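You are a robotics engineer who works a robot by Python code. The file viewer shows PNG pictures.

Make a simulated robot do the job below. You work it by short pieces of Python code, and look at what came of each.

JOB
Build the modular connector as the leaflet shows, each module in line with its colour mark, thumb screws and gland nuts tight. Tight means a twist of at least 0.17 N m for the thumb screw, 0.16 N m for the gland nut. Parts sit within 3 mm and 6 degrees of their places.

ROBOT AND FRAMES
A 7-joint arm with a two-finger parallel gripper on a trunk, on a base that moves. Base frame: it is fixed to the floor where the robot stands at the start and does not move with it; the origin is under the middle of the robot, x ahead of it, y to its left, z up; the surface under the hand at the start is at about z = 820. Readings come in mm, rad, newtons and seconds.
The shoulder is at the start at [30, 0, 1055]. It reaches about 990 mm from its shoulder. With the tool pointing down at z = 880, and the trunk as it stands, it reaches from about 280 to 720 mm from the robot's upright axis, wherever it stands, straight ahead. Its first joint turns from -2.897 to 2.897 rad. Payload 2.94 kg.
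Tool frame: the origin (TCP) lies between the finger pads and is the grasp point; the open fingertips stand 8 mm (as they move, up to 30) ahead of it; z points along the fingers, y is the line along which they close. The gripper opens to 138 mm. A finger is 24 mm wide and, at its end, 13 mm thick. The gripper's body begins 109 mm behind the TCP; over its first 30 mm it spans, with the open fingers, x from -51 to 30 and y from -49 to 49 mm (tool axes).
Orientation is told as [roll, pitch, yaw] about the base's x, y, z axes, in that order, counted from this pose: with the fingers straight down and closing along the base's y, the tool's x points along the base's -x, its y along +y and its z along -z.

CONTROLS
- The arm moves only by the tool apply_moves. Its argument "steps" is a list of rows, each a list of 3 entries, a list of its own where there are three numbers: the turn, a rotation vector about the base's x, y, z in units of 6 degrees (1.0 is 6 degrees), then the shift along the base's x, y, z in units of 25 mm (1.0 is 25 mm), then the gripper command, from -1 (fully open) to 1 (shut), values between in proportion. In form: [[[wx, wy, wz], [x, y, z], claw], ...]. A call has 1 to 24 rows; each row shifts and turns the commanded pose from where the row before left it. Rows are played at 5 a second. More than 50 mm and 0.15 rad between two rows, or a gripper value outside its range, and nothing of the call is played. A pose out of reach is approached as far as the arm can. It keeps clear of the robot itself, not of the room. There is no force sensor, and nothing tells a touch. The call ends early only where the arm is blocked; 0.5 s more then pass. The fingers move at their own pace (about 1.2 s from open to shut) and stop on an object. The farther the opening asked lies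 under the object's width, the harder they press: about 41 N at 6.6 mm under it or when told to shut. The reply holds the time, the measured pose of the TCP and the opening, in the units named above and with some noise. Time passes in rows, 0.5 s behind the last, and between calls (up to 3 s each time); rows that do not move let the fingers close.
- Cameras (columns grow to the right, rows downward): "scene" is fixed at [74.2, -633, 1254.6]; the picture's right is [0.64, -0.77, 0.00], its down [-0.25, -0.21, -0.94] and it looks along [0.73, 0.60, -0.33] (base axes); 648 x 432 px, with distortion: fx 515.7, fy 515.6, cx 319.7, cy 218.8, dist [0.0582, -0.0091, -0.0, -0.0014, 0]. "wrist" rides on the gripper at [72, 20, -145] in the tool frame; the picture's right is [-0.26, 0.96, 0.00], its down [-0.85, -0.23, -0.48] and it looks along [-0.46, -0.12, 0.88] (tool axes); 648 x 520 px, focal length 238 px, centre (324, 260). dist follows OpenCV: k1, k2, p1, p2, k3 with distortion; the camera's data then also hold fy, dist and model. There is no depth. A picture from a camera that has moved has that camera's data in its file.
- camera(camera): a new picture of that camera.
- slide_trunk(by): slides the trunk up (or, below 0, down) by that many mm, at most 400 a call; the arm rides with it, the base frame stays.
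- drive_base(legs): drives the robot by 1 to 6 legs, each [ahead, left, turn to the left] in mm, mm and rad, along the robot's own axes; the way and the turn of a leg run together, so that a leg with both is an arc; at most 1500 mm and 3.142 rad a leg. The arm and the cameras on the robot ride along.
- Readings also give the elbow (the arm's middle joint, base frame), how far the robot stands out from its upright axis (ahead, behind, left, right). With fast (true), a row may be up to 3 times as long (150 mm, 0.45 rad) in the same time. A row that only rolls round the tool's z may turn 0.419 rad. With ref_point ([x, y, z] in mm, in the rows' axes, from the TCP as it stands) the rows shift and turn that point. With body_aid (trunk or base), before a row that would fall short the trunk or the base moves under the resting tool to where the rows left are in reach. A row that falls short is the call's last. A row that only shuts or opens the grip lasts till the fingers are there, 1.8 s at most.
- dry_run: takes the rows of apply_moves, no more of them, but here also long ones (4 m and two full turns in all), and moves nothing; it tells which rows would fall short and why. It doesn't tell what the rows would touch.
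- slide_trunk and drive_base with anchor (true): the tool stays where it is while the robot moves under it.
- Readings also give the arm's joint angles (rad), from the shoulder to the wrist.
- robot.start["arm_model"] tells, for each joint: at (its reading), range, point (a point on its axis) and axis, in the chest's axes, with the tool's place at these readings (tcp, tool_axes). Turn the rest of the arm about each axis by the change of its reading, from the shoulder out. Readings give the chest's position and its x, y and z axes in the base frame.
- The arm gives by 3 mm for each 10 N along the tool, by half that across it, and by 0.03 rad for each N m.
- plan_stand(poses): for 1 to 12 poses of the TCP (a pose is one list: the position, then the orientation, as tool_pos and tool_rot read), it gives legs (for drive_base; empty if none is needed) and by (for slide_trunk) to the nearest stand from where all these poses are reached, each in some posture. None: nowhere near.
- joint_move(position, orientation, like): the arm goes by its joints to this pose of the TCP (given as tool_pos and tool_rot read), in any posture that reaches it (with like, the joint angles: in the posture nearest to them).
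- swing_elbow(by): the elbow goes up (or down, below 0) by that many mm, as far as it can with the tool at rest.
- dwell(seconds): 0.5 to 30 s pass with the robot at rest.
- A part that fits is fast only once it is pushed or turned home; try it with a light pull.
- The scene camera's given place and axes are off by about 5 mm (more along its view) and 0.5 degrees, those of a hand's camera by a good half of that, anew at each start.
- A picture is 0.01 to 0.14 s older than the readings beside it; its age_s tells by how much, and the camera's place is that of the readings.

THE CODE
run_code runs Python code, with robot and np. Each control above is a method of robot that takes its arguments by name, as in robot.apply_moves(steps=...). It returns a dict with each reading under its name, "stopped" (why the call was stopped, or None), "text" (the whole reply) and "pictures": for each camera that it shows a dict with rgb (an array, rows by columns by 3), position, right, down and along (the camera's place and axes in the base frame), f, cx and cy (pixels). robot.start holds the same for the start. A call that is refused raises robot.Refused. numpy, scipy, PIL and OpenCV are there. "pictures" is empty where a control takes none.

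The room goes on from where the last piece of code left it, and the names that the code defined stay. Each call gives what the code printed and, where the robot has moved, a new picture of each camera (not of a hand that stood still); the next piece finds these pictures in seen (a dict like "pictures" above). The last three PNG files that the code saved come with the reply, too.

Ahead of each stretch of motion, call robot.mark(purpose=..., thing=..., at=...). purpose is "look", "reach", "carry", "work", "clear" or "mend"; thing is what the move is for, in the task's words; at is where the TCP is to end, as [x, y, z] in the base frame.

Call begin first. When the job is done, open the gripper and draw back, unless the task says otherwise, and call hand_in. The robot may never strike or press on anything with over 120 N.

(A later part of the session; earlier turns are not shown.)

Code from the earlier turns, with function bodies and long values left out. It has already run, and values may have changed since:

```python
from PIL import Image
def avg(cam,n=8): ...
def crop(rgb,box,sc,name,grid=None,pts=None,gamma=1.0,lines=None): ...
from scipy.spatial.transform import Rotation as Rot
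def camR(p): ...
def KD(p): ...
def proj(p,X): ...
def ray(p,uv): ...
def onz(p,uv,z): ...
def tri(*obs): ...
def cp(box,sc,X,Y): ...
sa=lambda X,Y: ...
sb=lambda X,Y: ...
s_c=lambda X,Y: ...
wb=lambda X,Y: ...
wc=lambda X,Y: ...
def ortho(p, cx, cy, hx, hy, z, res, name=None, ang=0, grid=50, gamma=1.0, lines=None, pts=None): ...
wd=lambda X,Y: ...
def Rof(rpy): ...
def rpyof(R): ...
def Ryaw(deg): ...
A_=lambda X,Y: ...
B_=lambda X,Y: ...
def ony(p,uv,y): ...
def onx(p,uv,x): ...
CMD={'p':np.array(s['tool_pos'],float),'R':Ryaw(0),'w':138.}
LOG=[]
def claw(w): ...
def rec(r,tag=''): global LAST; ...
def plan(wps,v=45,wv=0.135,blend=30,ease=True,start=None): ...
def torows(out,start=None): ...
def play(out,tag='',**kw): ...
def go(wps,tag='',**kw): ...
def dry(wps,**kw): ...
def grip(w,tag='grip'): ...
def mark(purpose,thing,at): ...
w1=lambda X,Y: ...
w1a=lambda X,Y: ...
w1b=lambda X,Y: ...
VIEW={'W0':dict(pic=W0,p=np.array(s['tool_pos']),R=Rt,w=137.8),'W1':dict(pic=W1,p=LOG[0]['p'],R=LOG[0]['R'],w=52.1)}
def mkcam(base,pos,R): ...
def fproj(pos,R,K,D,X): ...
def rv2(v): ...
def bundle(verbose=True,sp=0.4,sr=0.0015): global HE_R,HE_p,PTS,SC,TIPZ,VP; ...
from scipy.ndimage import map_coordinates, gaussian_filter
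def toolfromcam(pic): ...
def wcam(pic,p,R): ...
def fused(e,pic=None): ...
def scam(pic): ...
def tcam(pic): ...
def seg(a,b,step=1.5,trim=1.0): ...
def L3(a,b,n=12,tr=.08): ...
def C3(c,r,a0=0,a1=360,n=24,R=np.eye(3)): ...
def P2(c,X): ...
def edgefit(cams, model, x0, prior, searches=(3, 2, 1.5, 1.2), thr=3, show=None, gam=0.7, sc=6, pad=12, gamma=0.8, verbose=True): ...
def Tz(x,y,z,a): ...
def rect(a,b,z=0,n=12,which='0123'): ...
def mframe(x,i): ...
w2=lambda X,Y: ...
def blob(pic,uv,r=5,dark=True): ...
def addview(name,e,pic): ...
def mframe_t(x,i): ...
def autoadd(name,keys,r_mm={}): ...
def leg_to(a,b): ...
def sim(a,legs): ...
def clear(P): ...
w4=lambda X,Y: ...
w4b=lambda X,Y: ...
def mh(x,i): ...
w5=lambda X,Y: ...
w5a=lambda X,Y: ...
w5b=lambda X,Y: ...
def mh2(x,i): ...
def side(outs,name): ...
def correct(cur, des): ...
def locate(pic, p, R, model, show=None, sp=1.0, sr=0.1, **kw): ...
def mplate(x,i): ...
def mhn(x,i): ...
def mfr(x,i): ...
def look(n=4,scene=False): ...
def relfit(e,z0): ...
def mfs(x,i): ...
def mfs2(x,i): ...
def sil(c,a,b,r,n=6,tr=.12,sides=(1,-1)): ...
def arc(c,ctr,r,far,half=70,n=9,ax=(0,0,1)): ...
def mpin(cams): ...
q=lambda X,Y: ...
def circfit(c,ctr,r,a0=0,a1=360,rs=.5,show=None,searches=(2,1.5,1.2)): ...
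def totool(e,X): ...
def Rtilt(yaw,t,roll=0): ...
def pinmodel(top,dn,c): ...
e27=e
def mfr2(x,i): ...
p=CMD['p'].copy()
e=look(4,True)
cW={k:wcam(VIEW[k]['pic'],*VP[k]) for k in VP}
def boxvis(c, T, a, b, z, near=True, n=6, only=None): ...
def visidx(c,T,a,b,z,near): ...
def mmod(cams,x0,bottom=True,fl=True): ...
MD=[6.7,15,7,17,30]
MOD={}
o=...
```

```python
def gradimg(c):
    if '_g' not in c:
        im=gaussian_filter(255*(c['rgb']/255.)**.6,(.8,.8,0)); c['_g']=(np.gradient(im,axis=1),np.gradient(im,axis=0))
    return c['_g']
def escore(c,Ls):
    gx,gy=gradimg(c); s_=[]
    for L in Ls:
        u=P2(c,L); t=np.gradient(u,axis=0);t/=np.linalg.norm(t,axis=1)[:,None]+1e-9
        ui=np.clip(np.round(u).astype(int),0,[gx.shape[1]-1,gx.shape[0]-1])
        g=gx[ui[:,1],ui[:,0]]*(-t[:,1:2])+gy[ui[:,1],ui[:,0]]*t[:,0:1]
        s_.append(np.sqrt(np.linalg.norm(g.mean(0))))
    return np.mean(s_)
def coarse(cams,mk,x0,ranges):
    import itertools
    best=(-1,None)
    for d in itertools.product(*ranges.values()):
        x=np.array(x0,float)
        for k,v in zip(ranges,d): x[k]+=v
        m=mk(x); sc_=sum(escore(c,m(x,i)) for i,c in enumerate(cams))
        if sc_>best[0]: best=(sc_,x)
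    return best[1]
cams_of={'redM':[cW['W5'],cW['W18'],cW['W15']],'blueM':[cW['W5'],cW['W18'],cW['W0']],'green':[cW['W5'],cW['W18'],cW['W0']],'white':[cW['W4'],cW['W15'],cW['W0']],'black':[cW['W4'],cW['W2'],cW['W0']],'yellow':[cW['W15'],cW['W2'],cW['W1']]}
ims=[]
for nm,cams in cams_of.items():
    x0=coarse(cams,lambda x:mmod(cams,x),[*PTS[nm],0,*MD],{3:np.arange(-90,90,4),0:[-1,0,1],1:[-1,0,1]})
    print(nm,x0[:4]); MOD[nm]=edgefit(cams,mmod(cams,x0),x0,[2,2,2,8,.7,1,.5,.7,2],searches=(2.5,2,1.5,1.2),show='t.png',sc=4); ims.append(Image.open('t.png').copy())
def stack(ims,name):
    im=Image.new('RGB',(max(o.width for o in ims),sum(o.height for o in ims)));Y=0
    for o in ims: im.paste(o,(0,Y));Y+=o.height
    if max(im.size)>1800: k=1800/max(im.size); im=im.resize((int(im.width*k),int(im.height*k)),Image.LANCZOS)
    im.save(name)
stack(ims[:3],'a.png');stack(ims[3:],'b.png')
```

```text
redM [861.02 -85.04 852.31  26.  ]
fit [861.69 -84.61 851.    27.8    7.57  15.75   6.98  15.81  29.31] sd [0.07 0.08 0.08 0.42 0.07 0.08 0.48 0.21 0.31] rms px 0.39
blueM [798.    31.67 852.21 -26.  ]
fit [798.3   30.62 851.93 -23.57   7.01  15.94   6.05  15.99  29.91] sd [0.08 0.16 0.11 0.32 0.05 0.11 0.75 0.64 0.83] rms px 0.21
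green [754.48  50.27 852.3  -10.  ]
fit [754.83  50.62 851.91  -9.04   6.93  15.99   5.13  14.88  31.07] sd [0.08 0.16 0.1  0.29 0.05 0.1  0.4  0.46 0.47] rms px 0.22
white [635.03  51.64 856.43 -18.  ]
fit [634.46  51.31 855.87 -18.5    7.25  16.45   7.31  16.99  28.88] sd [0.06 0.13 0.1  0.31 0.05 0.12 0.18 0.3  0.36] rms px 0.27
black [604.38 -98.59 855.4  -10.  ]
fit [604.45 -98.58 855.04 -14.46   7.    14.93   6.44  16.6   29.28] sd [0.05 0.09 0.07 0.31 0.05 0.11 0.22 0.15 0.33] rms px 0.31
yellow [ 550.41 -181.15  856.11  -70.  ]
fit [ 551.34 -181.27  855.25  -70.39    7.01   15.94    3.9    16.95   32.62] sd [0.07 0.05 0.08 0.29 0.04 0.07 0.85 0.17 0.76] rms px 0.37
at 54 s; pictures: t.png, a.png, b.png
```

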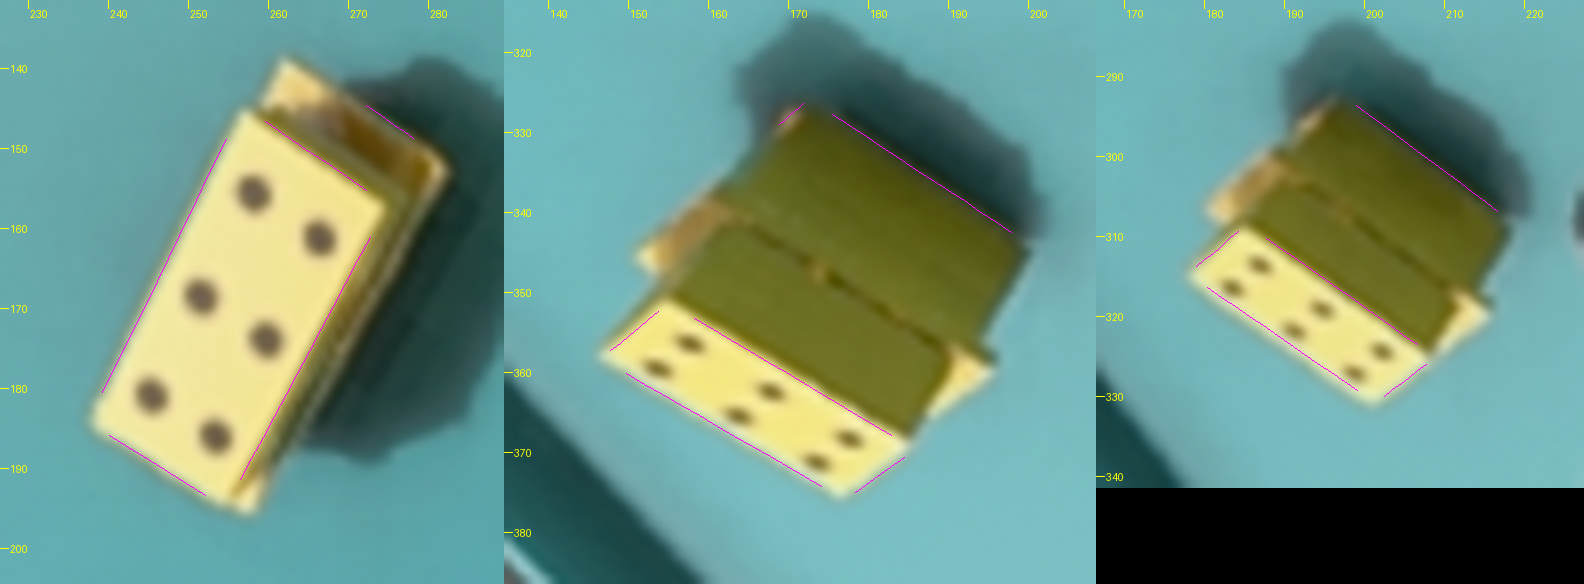

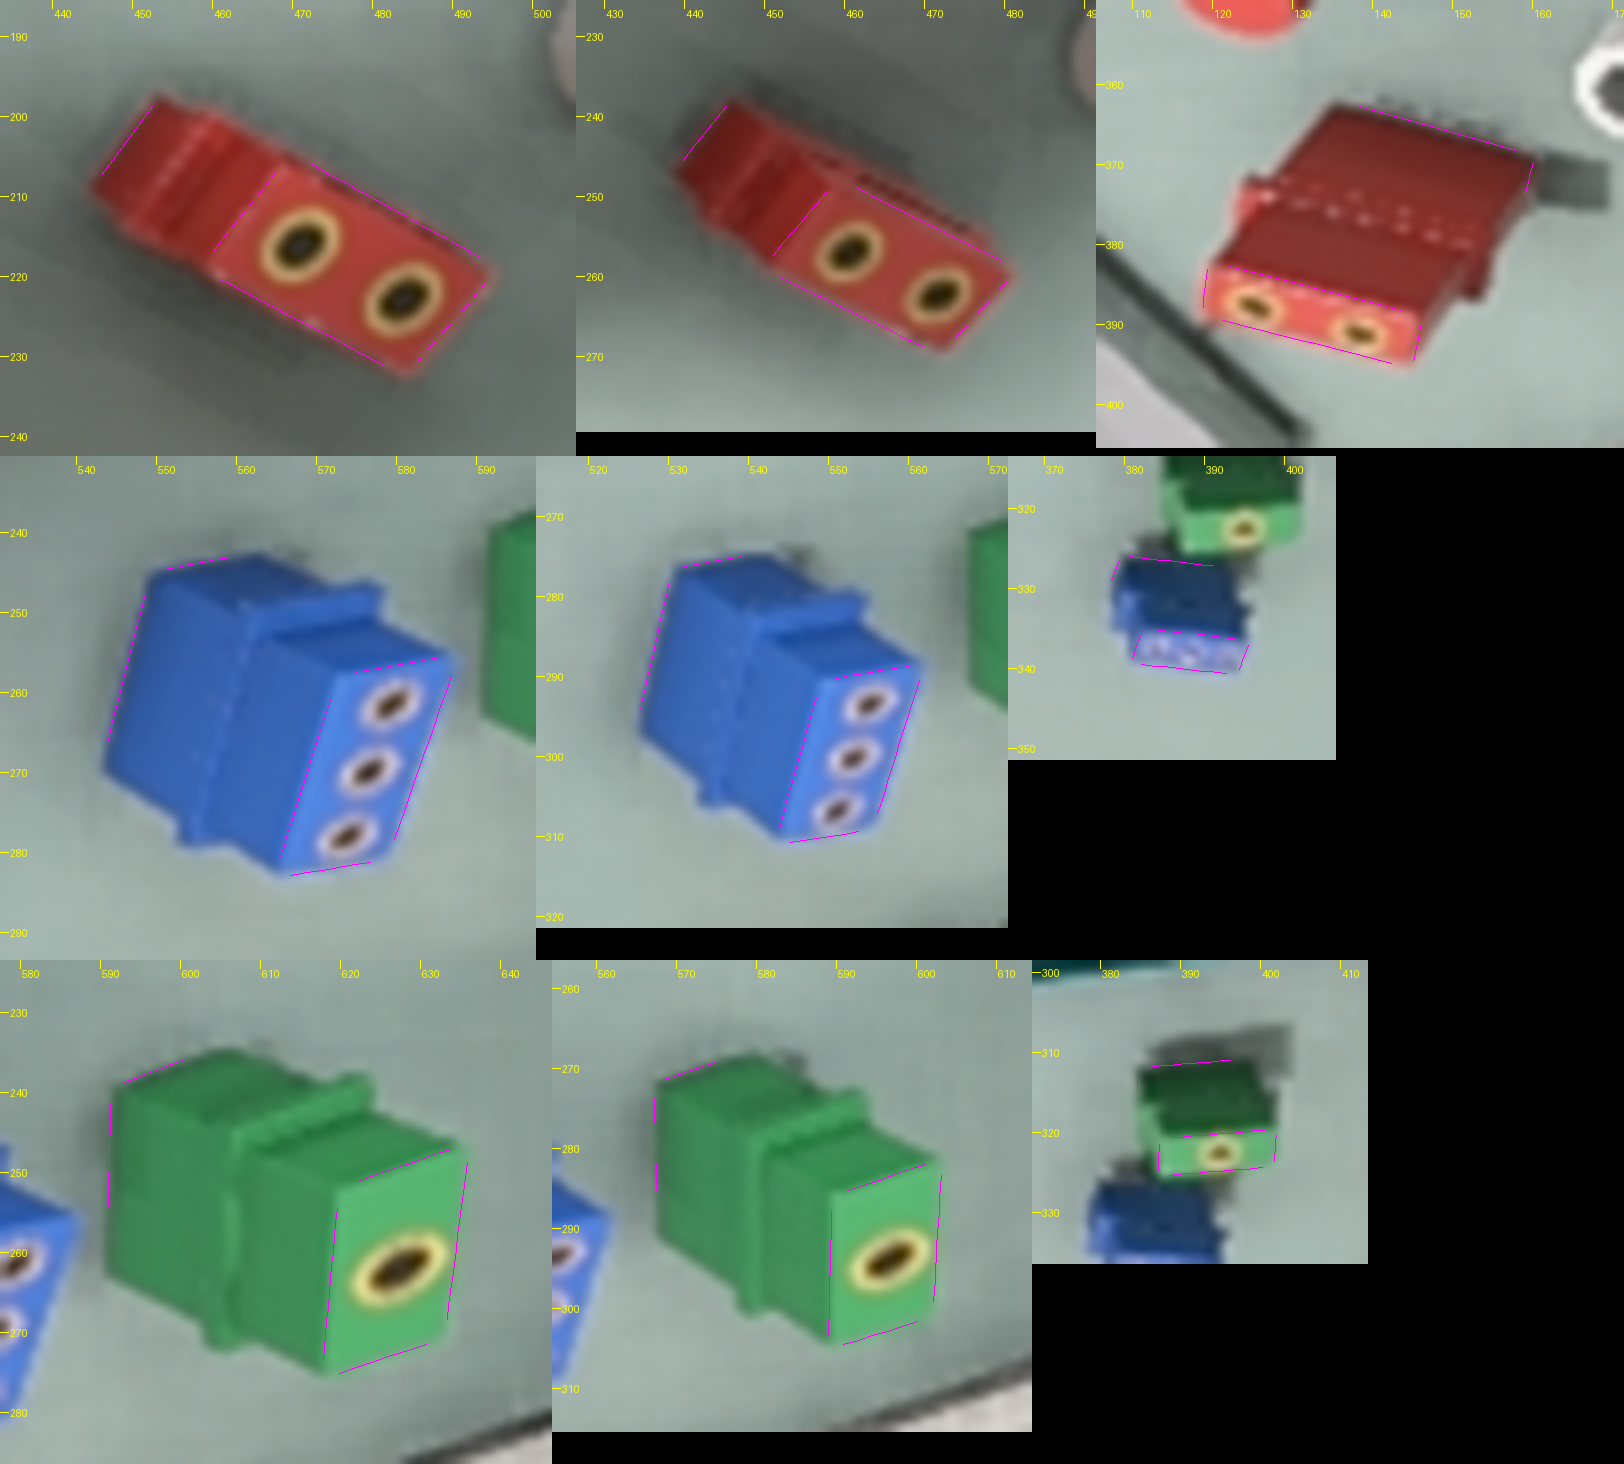

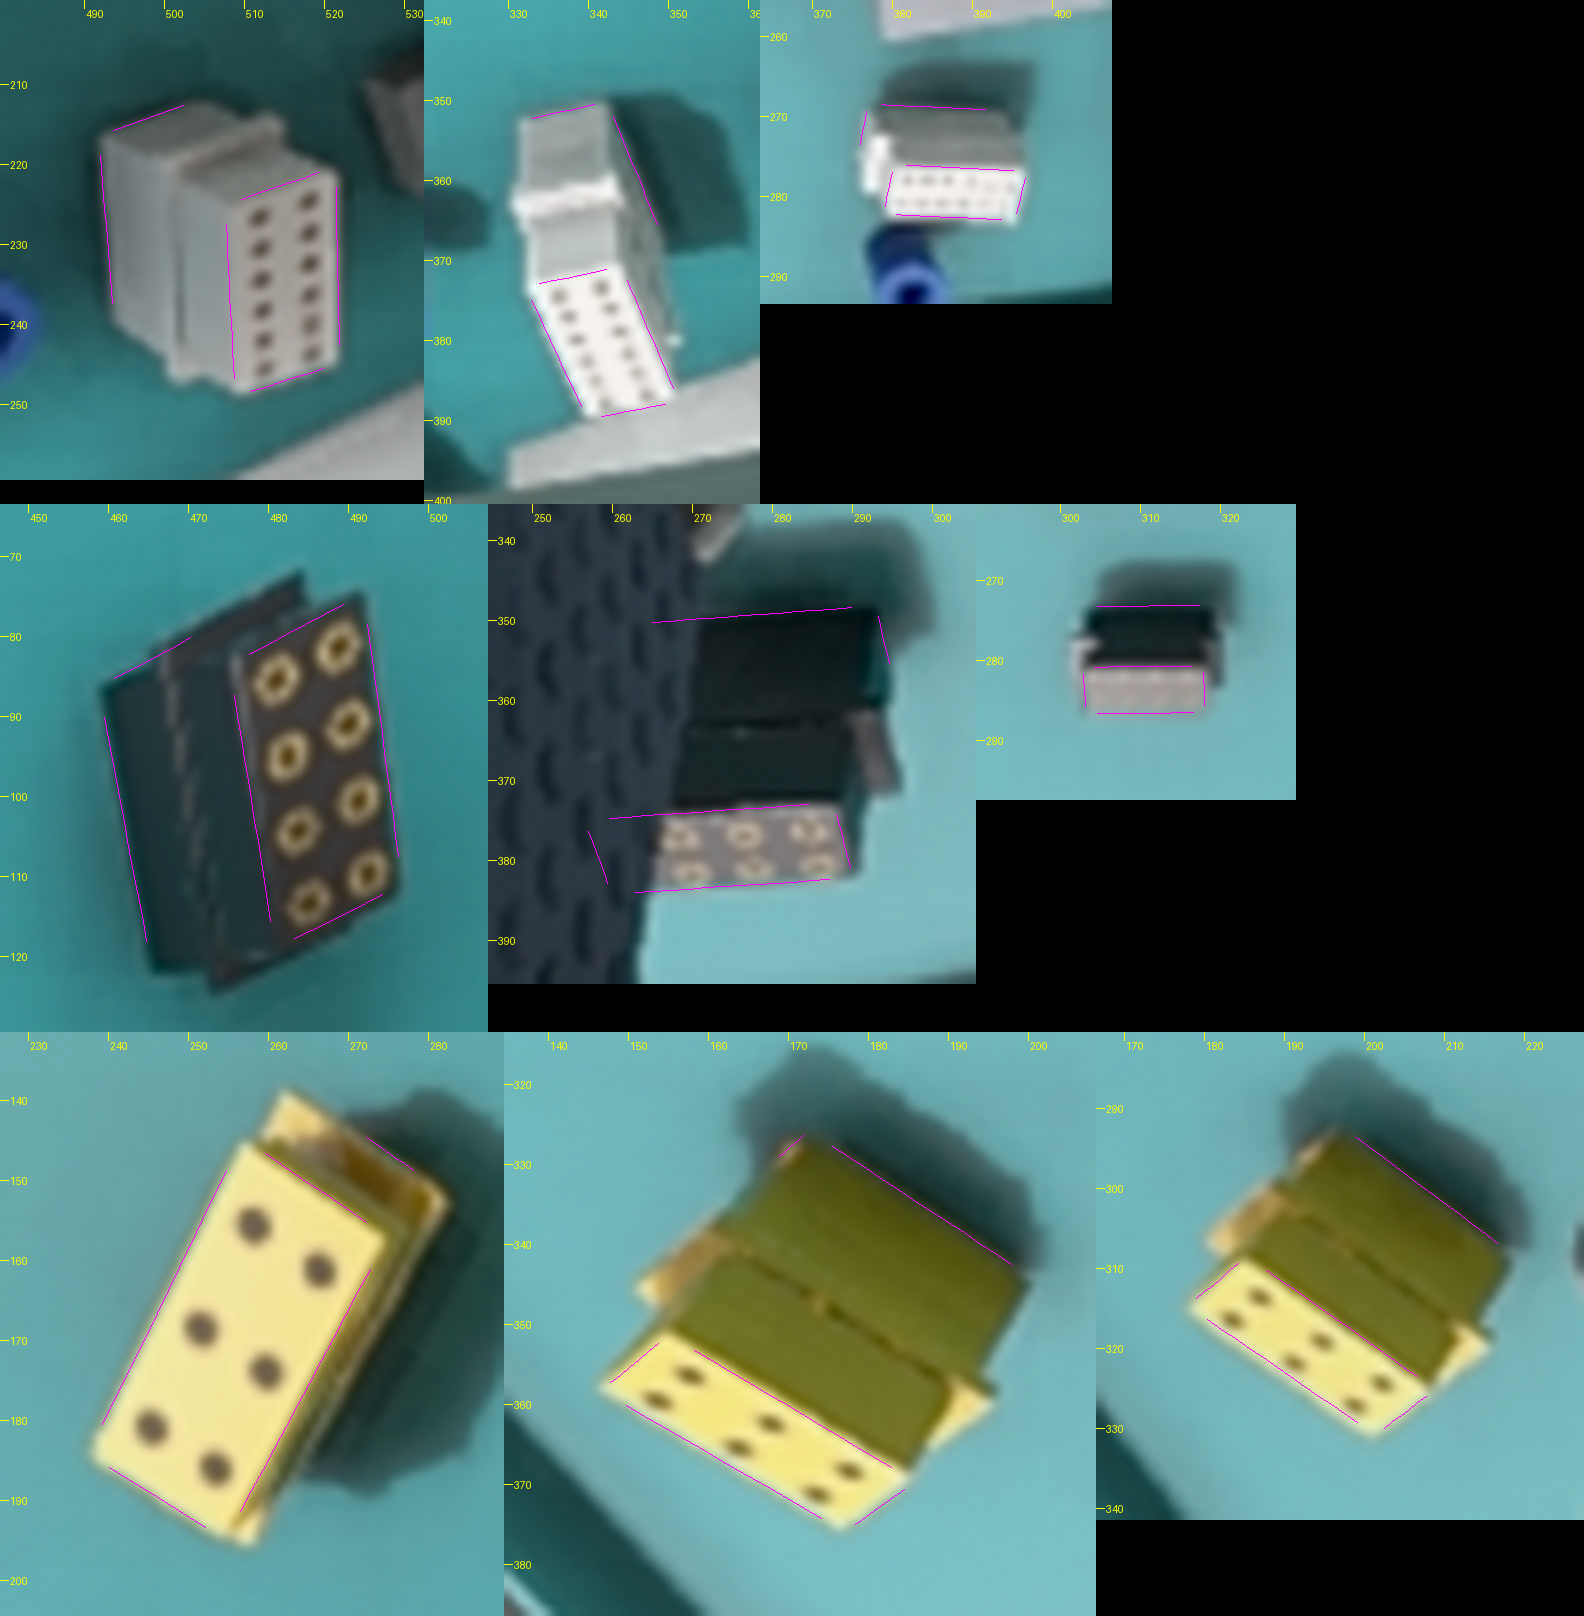

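```python
p=CMD['p']+[0,0,5.5]
mark('clear','guide pin',p+[0,0,35])
play([(p,CMD['R'],0),(p,CMD['R'],18),(p,CMD['R'],18)],'release')
MT=np.array([-4.5,0,18.7])   # module top centre in the tool
MD=[7,16,7,17,30]
YAW={'redM':27.8,'white':-18.5,'blueM':-23.6,'yellow':109.6,'black':-14.5,'green':-9.0}
NAME={'redM':'red module','white':'white module','blueM':'blue module','yellow':'yellow module','black':'black module','green':'green module'}
def modfit_world(e,nm,show='a.png'):
    x0=[*MOD[nm][:3],YAW[nm],*MD]; c=[e['c']]
    x0=coarse(c,lambda x:mmod(c,x,False),x0,{0:[-1,0,1],1:[-1,0,1]})
    return edgefit(c,mmod(c,x0,False),x0,[2,2,.05,3,.2,.2,.1,.1,.1],searches=(2,1.5,1.2),show=show,sc=6)
def over_module(nm,first):
    R=Ryaw(YAW[nm]); pg=MOD[nm][:3]-R@MT
    mark('reach',NAME[nm],pg)
    mid=pg+[0,0,75]+.25*np.r_[(CMD['p']-pg)[:2],0]
    e=go(first+[(mid,R,45),(pg+[0,0,27],None,None,25)],'over '+nm); e=look(4)
    x=modfit_world(e,nm); print('in tool',totool(e,x[:3]),'yaw diff',x[3]-np.degrees(rpyof(e['fR'])[2])); return e,x
e,x=over_module('redM',[(p+[-3,-8,38],None,None,25)])
```

```text
[30] release t=54.4 pos=[ 991.5 -120.9  916.9] rpy=[ -0.1 -24.2  68.8] w=17.8 err=[-0.1 -1.3  2.2] rerr(mrad)=[ 3. -3.  2.] q=[ 0.61  0.66  0.21  1.88  0.24  0.24 -0.69] 
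[31] over redM t=57.1 pos=[857.8 -88.2 898.4] rpy=[-0.2 -0.3 28. ] w=44.9 err=[ 0.1 -1.5  1.7] rerr(mrad)=[-0. -6.  3.] q=[-0.06  0.75 -0.25  1.68  0.25  0.74  0.41] 
   fused [858.47 -88.21 898.17] [-0.22 -0.24 27.93] f-err [ 0.8 -1.5  1.5]
fit [862.79 -85.15 851.    28.58   7.09  16.57   7.    17.    30.  ] sd [0.08 0.09 0.05 0.48 0.07 0.09 0.1  0.1  0.1 ] rms px 0.26
in tool [-5.05  0.86 47.19] yaw diff 0.6510383633811507
at 57 s; pictures: scene, wrist, a.png
```

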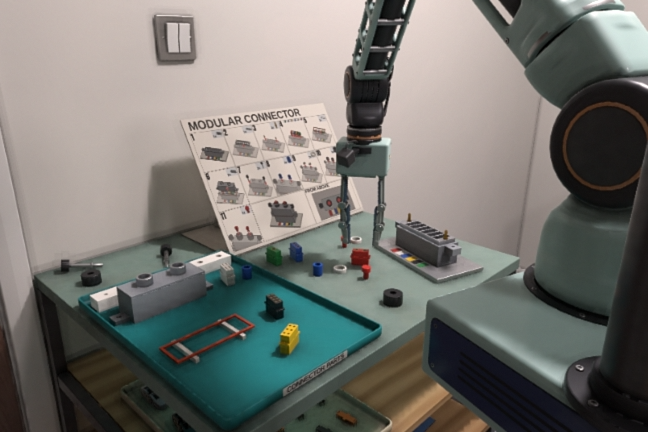

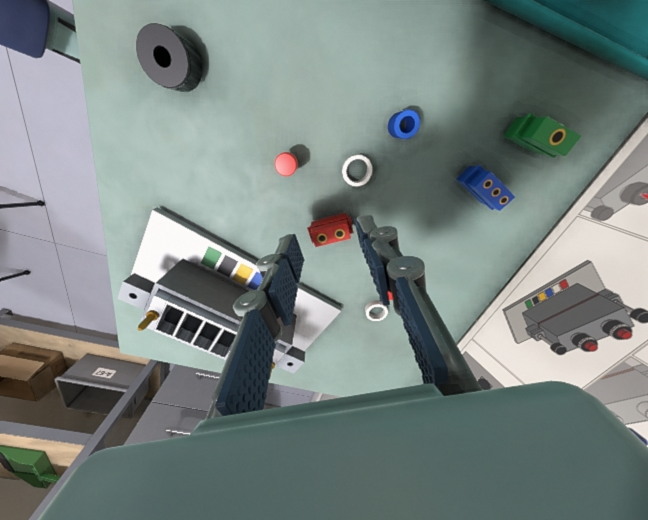

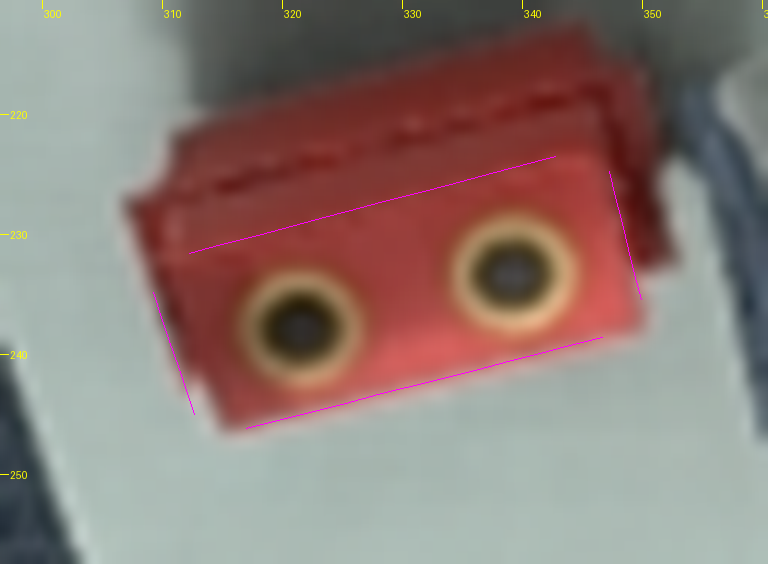

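```python
def mtop(x,i):
    T=Tz(*x[:4]); return [T(l) for l in [L3([7,-16,0],[7,16,0],14,.1),L3([-7,-16,0],[-7,16,0],14,.1),L3([-7,16,0],[7,16,0],10,.15)]]
def modfit_world(e,nm,show='a.png'):
    x0=[*MOD[nm][:3],YAW[nm]]; c=[e['c']]
    x0=coarse(c,lambda x:mtop,x0,{0:[-1,0,1],1:[-1,0,1]})
    return edgefit(c,mtop,x0,[2,2,.02,3],searches=(2,1.5,1.2),show=show,sc=6)
x=modfit_world(e,'redM'); print(totool(e,x[:3]))
FC=np.array([973.4,-167.3,882.2]); FA=68.5
def slot(k): return Tz(*FC,FA)([(k-2.5)*17,0,0])
SLOT={'redM':5,'white':4,'blueM':3,'yellow':2,'black':1,'green':0}
def take_module(nm,e,x):
    Rd=Ryaw(x[3]); p,R=correct((e['fp'],e['fR']),(x[:3]-Rd@MT,Rd))
    R=rv2([0,0,Rot.from_matrix(R@CMD['R'].T).as_rotvec()[2]])@CMD['R']
    out=plan([(p,R,43,13)]); out+=[(p,R,22)]*3
    g=play(out,'grip '+nm); g=look(4)
    Rs=Ryaw(FA); pd=slot(SLOT[nm])+[0,0,30]-Rs@MT
    mark('carry',NAME[nm],pd-[0,0,16])
    d=pd-p; d[2]=0; L=np.linalg.norm(d)
    wps=[(p+[0,0,45],None,None,22),(np.r_[(p+d*min(.5,60/L))[:2],962],None if L>200 else rv2(Rot.from_matrix(Rs@R.T).as_rotvec()*.5)@R,None)]
    if L>200: wps[1]=(wps[1][0],rv2(Rot.from_matrix(Rs@R.T).as_rotvec()*.2)@R,None)
    wps+=[(np.r_[(pd-d/L*12)[:2],968],Rs,None),(pd+[0,0,24],None,None,20),(pd+[0,0,8],None,None,12)]
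    e=go(wps,nm+' over slot'); e=look(6,True); e['g']=g; return e
e=take_module('redM',e,x)
tc=tcam(e['W']); Tm=lambda P:np.array(P)*[1,1,-1]+MT
crop(e['W'],(270,130,400,290),7,'b.png',10,gamma=.8,lines=[P2(tc,Tm(l)) for l in rect(7,16)+rect(7,17,-30,which='3')]+[P2(e['c'],l) for l in mfr2([*FC,FA,3.1,17,7.3,61.5,17.35,56.2],0)])
```

```text
fit [862.49 -84.55 851.    28.5 ] sd [0.08 0.09 0.02 0.47] rms px 0.25
[-5.07  1.53 47.19]
[32] grip redM t=59.4 pos=[857.5 -85.4 869.7] rpy=[-0.2 -0.2 28.5] w=31.9 err=[-0.3 -0.2  1.5] rerr(mrad)=[-1. -5.  2.] q=[-0.05  0.81 -0.23  1.66  0.26  0.7   0.39] 
   fused [857.24 -85.81 868.83] [-0.23 -0.18 28.44] f-err [-0.5 -0.6  0.6]
[33] redM over slot t=62.3 pos=[ 986.7 -132.5  940.8] rpy=[-0.5 -0.2 68.4] w=31.9 err=[-0.6 -0.6  1.9] rerr(mrad)=[ 1. -9. -2.] q=[ 0.29  0.75 -0.11  1.5   0.09  0.89 -0.42] 
   fused [ 987.08 -132.21  941.33] [-0.39 -0.17 68.42] f-err [-0.3 -0.3  2.4]
at 62 s; pictures: scene, wrist, a.png, b.png
```

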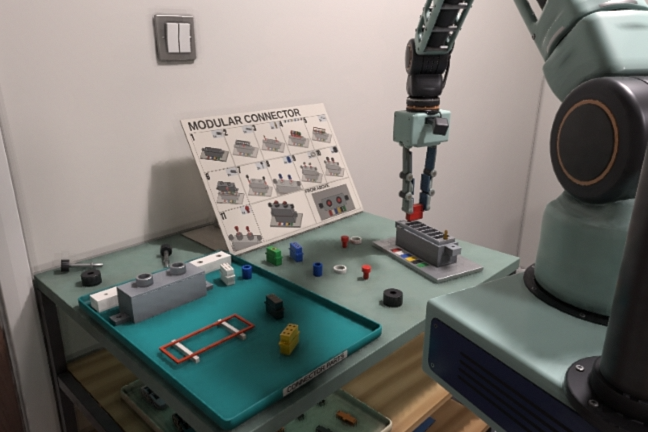

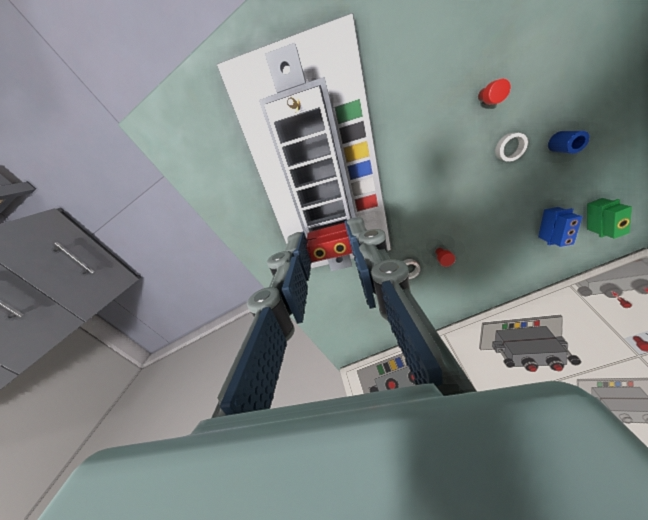

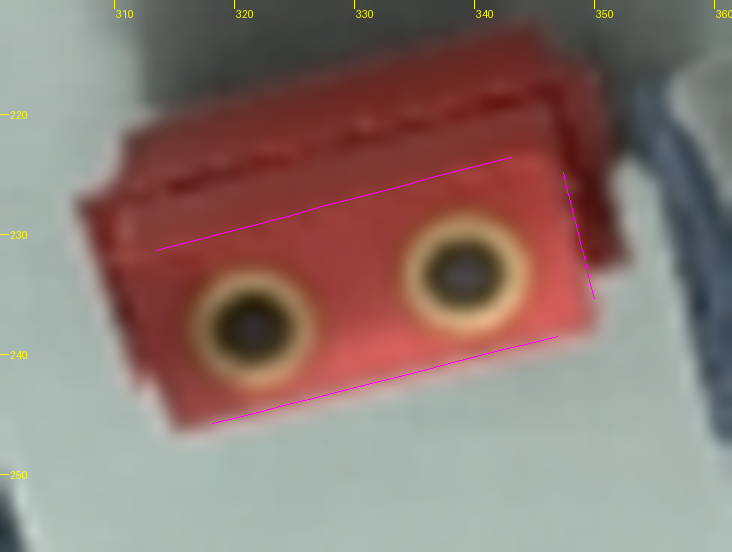

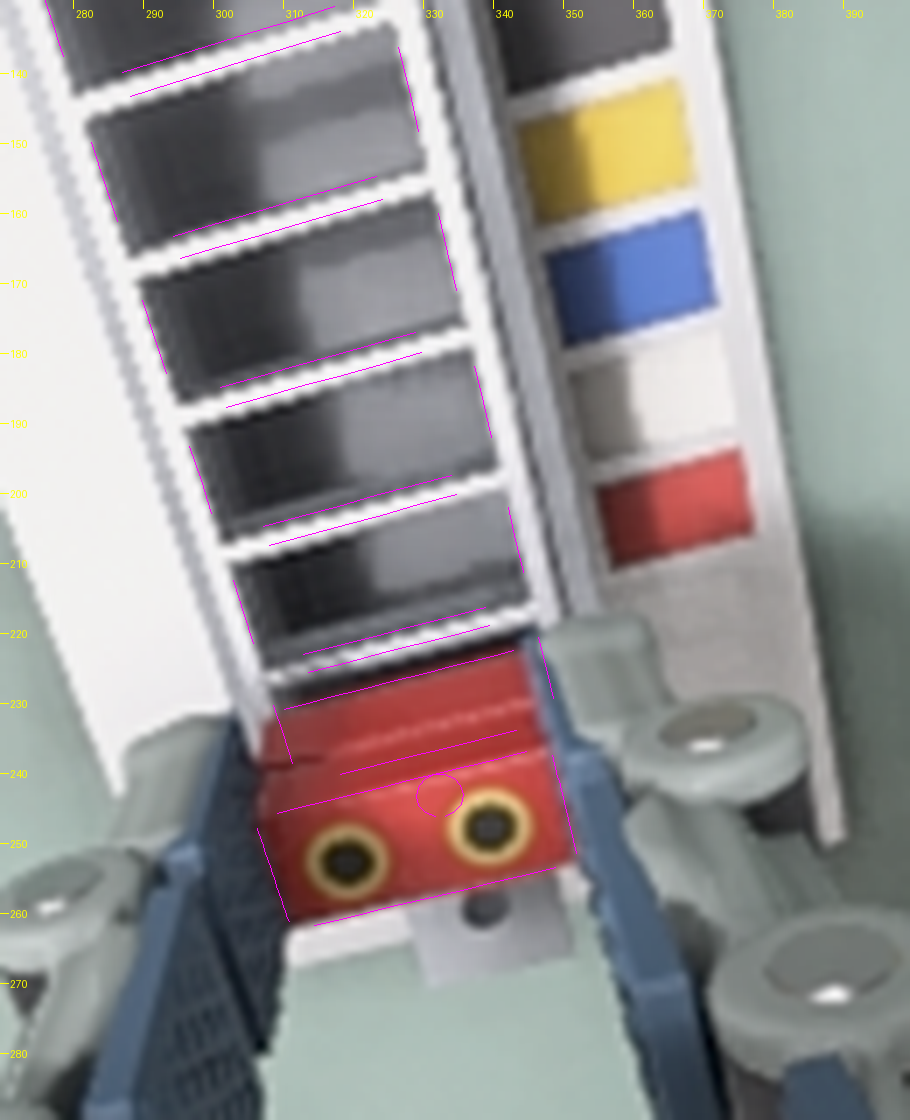

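```python
def mladder(kmax):
    def m(x,i):
        T=Tz(*x[:4]); L=[]
        for k in range(kmax+1):
            xc=(k-2.5)*17
            L+=[L3([xc-x[4],-14,0],[xc-x[4],14,0],7)]
            if k<kmax: L+=[L3([xc+x[4],-14,0],[xc+x[4],14,0],7),L3([xc-5,x[5],0],[xc+5,x[5],0],4),L3([xc-5,-x[5],0],[xc+5,-x[5],0],4)]
        L+=[L3([-61.5,-18,0],[-61.5,18,0],8)]
        if kmax<=1: L+=[L3([-60,-20.4,0],[-48,-20.4,0],6),L3([-60,20.4,0],[-48,20.4,0],6)]
        return [T(l) for l in L]
    return m
def measure_slot(nm,e):
    tc=tcam(e['W']); zt=e['g']['fp'][2]-MOD[nm][2]
    def mh_(x,i):
        Q=rv2([0,np.radians(x[3]),np.radians(x[2])]); T=lambda P:(np.array(P)*[1,1,-1])@Q.T+[x[0],0,x[1]]
        return [T(l) for l in [L3([7,-14,0],[7,14,0],12),L3([-7,-14,0],[-7,14,0],12),L3([x[4],-14,-30],[x[4],14,-30],12)]]
    xm=edgefit([tc],mh_,[MT[0],zt,0,0,7],[2,.02,.3,.3,.3],searches=(2,1.5,1.2),show='t.png',sc=6); a=Image.open('t.png').copy()
    x0=coarse([e['c']],lambda x:mladder(SLOT[nm]),[*FC,FA,7.25,17.35],{0:[-1,0,1],1:[-1,0,1]})
    xl=edgefit([e['c']],mladder(SLOT[nm]),x0,[2,2,.3,.5,.1,.1],searches=(1.5,1.2),show='t.png',sc=6); side([a,Image.open('t.png')],'a.png')
    Q=rv2([0,np.radians(xm[3]),0]); bot=e['fp']+e['fR']@(np.array([xm[0],0,xm[1]])+Q@[0,0,30])
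    sl=Tz(*xl[:4])([(SLOT[nm]-2.5)*17,0,0]); d=sl-bot
    dy=xl[3]-np.degrees(rpyof(e['fR'])[2])
    print('slot-bottom',d,'dyaw',dy); return d,dy
d,dy=measure_slot('redM',e)
```

```text
fit [-4.   17.83 -0.    0.07  6.75] sd [0.06 0.02 0.24 0.29 0.17] rms px 0.21
fit [ 973.62 -166.48  882.33   68.8     7.27   17.38] sd [0.05 0.03 0.17 0.09 0.03 0.04] rms px 0.2
slot-bottom [  0.1    1.65 -11.18] dyaw 0.3775742902098642
at 62 s; pictures: t.png, a.png
```

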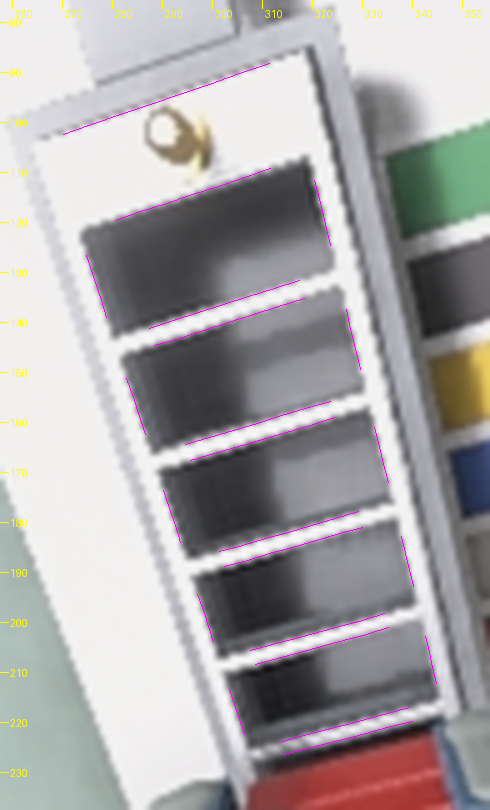

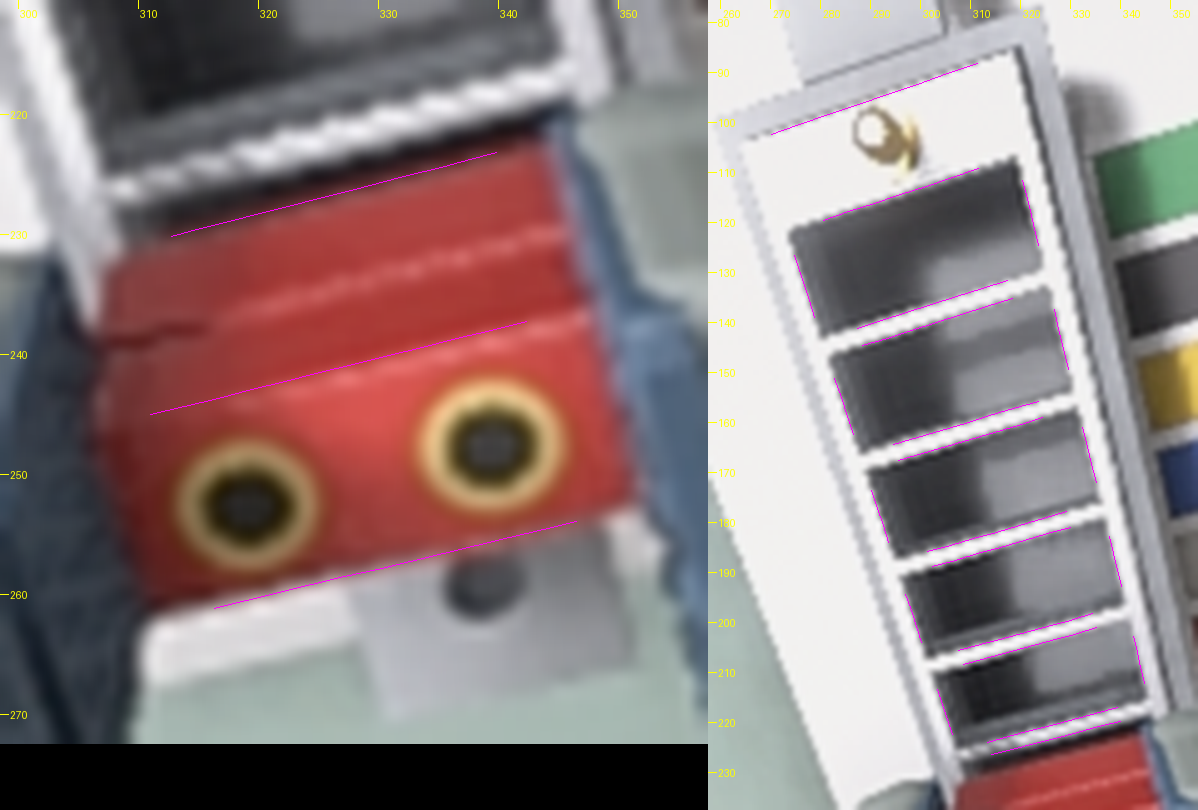

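```python
def enter_module(nm,e,d,dy,depth=8):
    p=CMD['p']+[d[0],d[1],0]; R=rv2([0,0,np.radians(dy)*.8])@CMD['R']; z0=e['fp'][2]+d[2]
    mark('work',NAME[nm],p+[0,0,d[2]-16])
    e2=go([(p+[0,0,d[2]+4],R,None,6),(p+[0,0,d[2]-depth],None,None,3.5)],nm+' in'); e2=look(4,True)
    print('   depth in slot',(z0-e2['fp'][2]).round(1)); e2['z0']=z0; return e2
def views(e,name='a.png'):
    side([crop(e['W'],(280,180,380,280),8,None,10,gamma=.8),crop(e['S'],(385,185,470,260),10,None,10)],name)
e=enter_module('redM',e,d,dy); z0=e['z0']; views(e)
```

```text
[34] redM in t=64.0 pos=[ 986.4 -131.2  921.4] rpy=[-0.1 -0.3 68.8] w=31.9 err=[-1.  -0.9  1.7] rerr(mrad)=[ 4. -3. -1.] q=[ 0.3   0.78 -0.1   1.5   0.09  0.85 -0.43] 
   fused [ 986.66 -130.88  921.13] [-0.11 -0.27 68.78] f-err [-0.8 -0.6  1.4]
   depth in slot 9.0
at 64 s; pictures: scene, wrist, a.png
```

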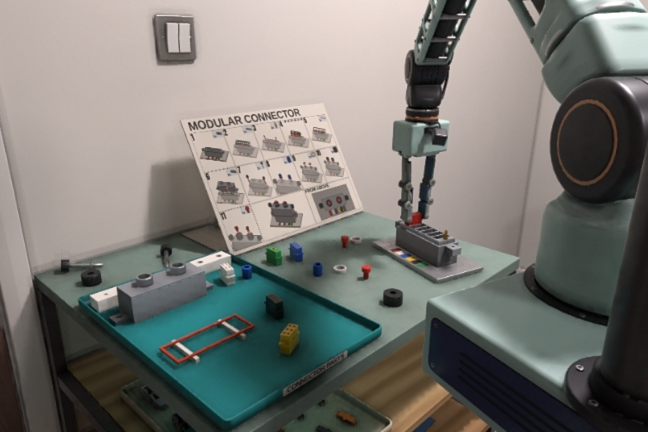

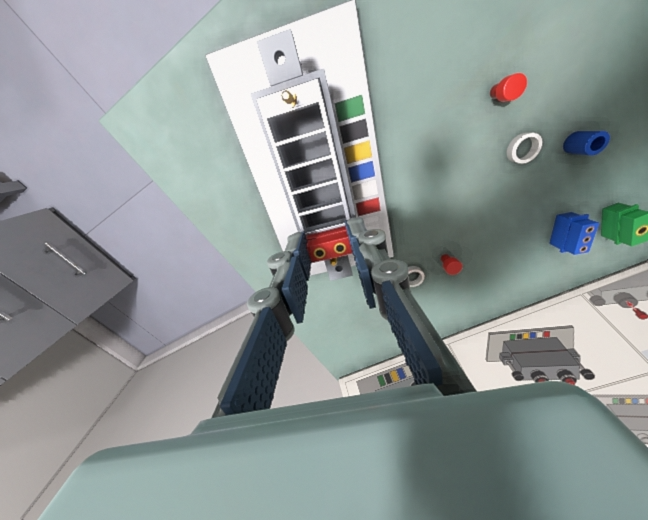

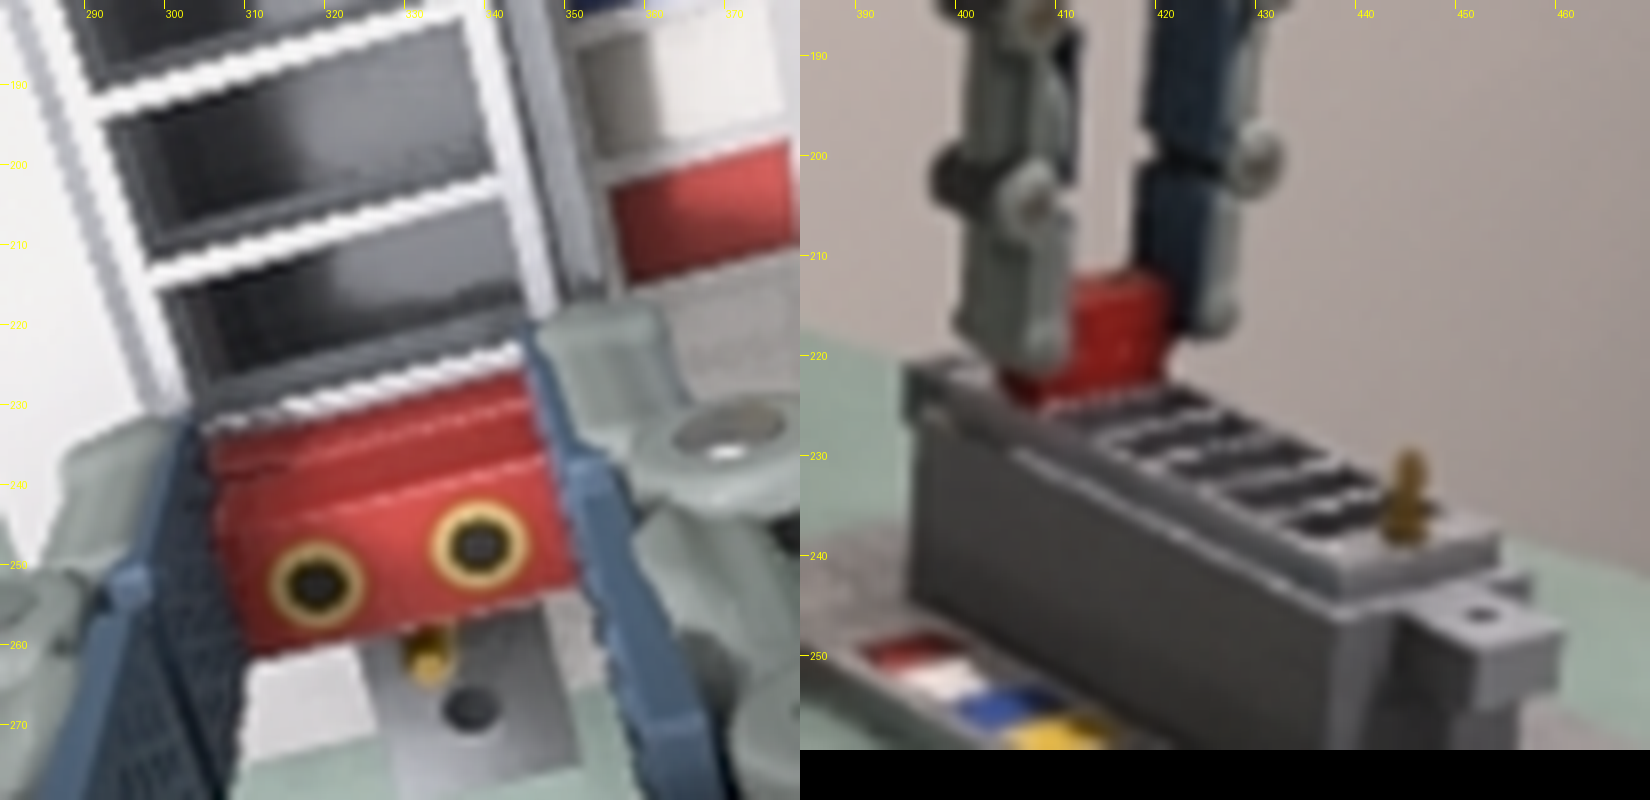

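```python
p=CMD['p'].copy()
e=go([(p+[0,0,-15],None,None,3.5)],'red press'); e=look(4,True); ep=e; print('depth',z0-e['fp'][2]); views(e,'a.png')
p=CMD['p'].copy(); p[2]=e['fp'][2]-1.0+2.0
e=go([(p,None,None,6)],'red pull'); e=look(4,True); print('depth',z0-e['fp'][2]); views(e,'b.png')
```

```text
[35] red press t=65.4 pos=[ 986.2 -130.5  915.9] rpy=[-0.1 -0.5 68.6] w=31.9 err=[-1.2 -0.2 11.2] rerr(mrad)=[ 7. -5. -3.] q=[ 0.3   0.8  -0.1   1.5   0.09  0.84 -0.43] 
   fused [ 986.26 -130.49  915.12] [-0.16 -0.42 68.73] f-err [-1.2 -0.2 10.4]
depth 15.022897229963746
[36] red pull t=66.4 pos=[ 987.4 -129.9  917.8] rpy=[-0.1 -0.4 68.8] w=31.9 err=[-0.   0.4  1.7] rerr(mrad)=[ 6. -4. -1.] q=[ 0.3   0.79 -0.1   1.5   0.09  0.85 -0.43] 
   fused [ 987.11 -130.18  917.42] [-0.11 -0.32 68.83] f-err [-0.3  0.1  1.3]
depth 12.72230495741087
at 66 s; pictures: scene, wrist, a.png, b.png
```

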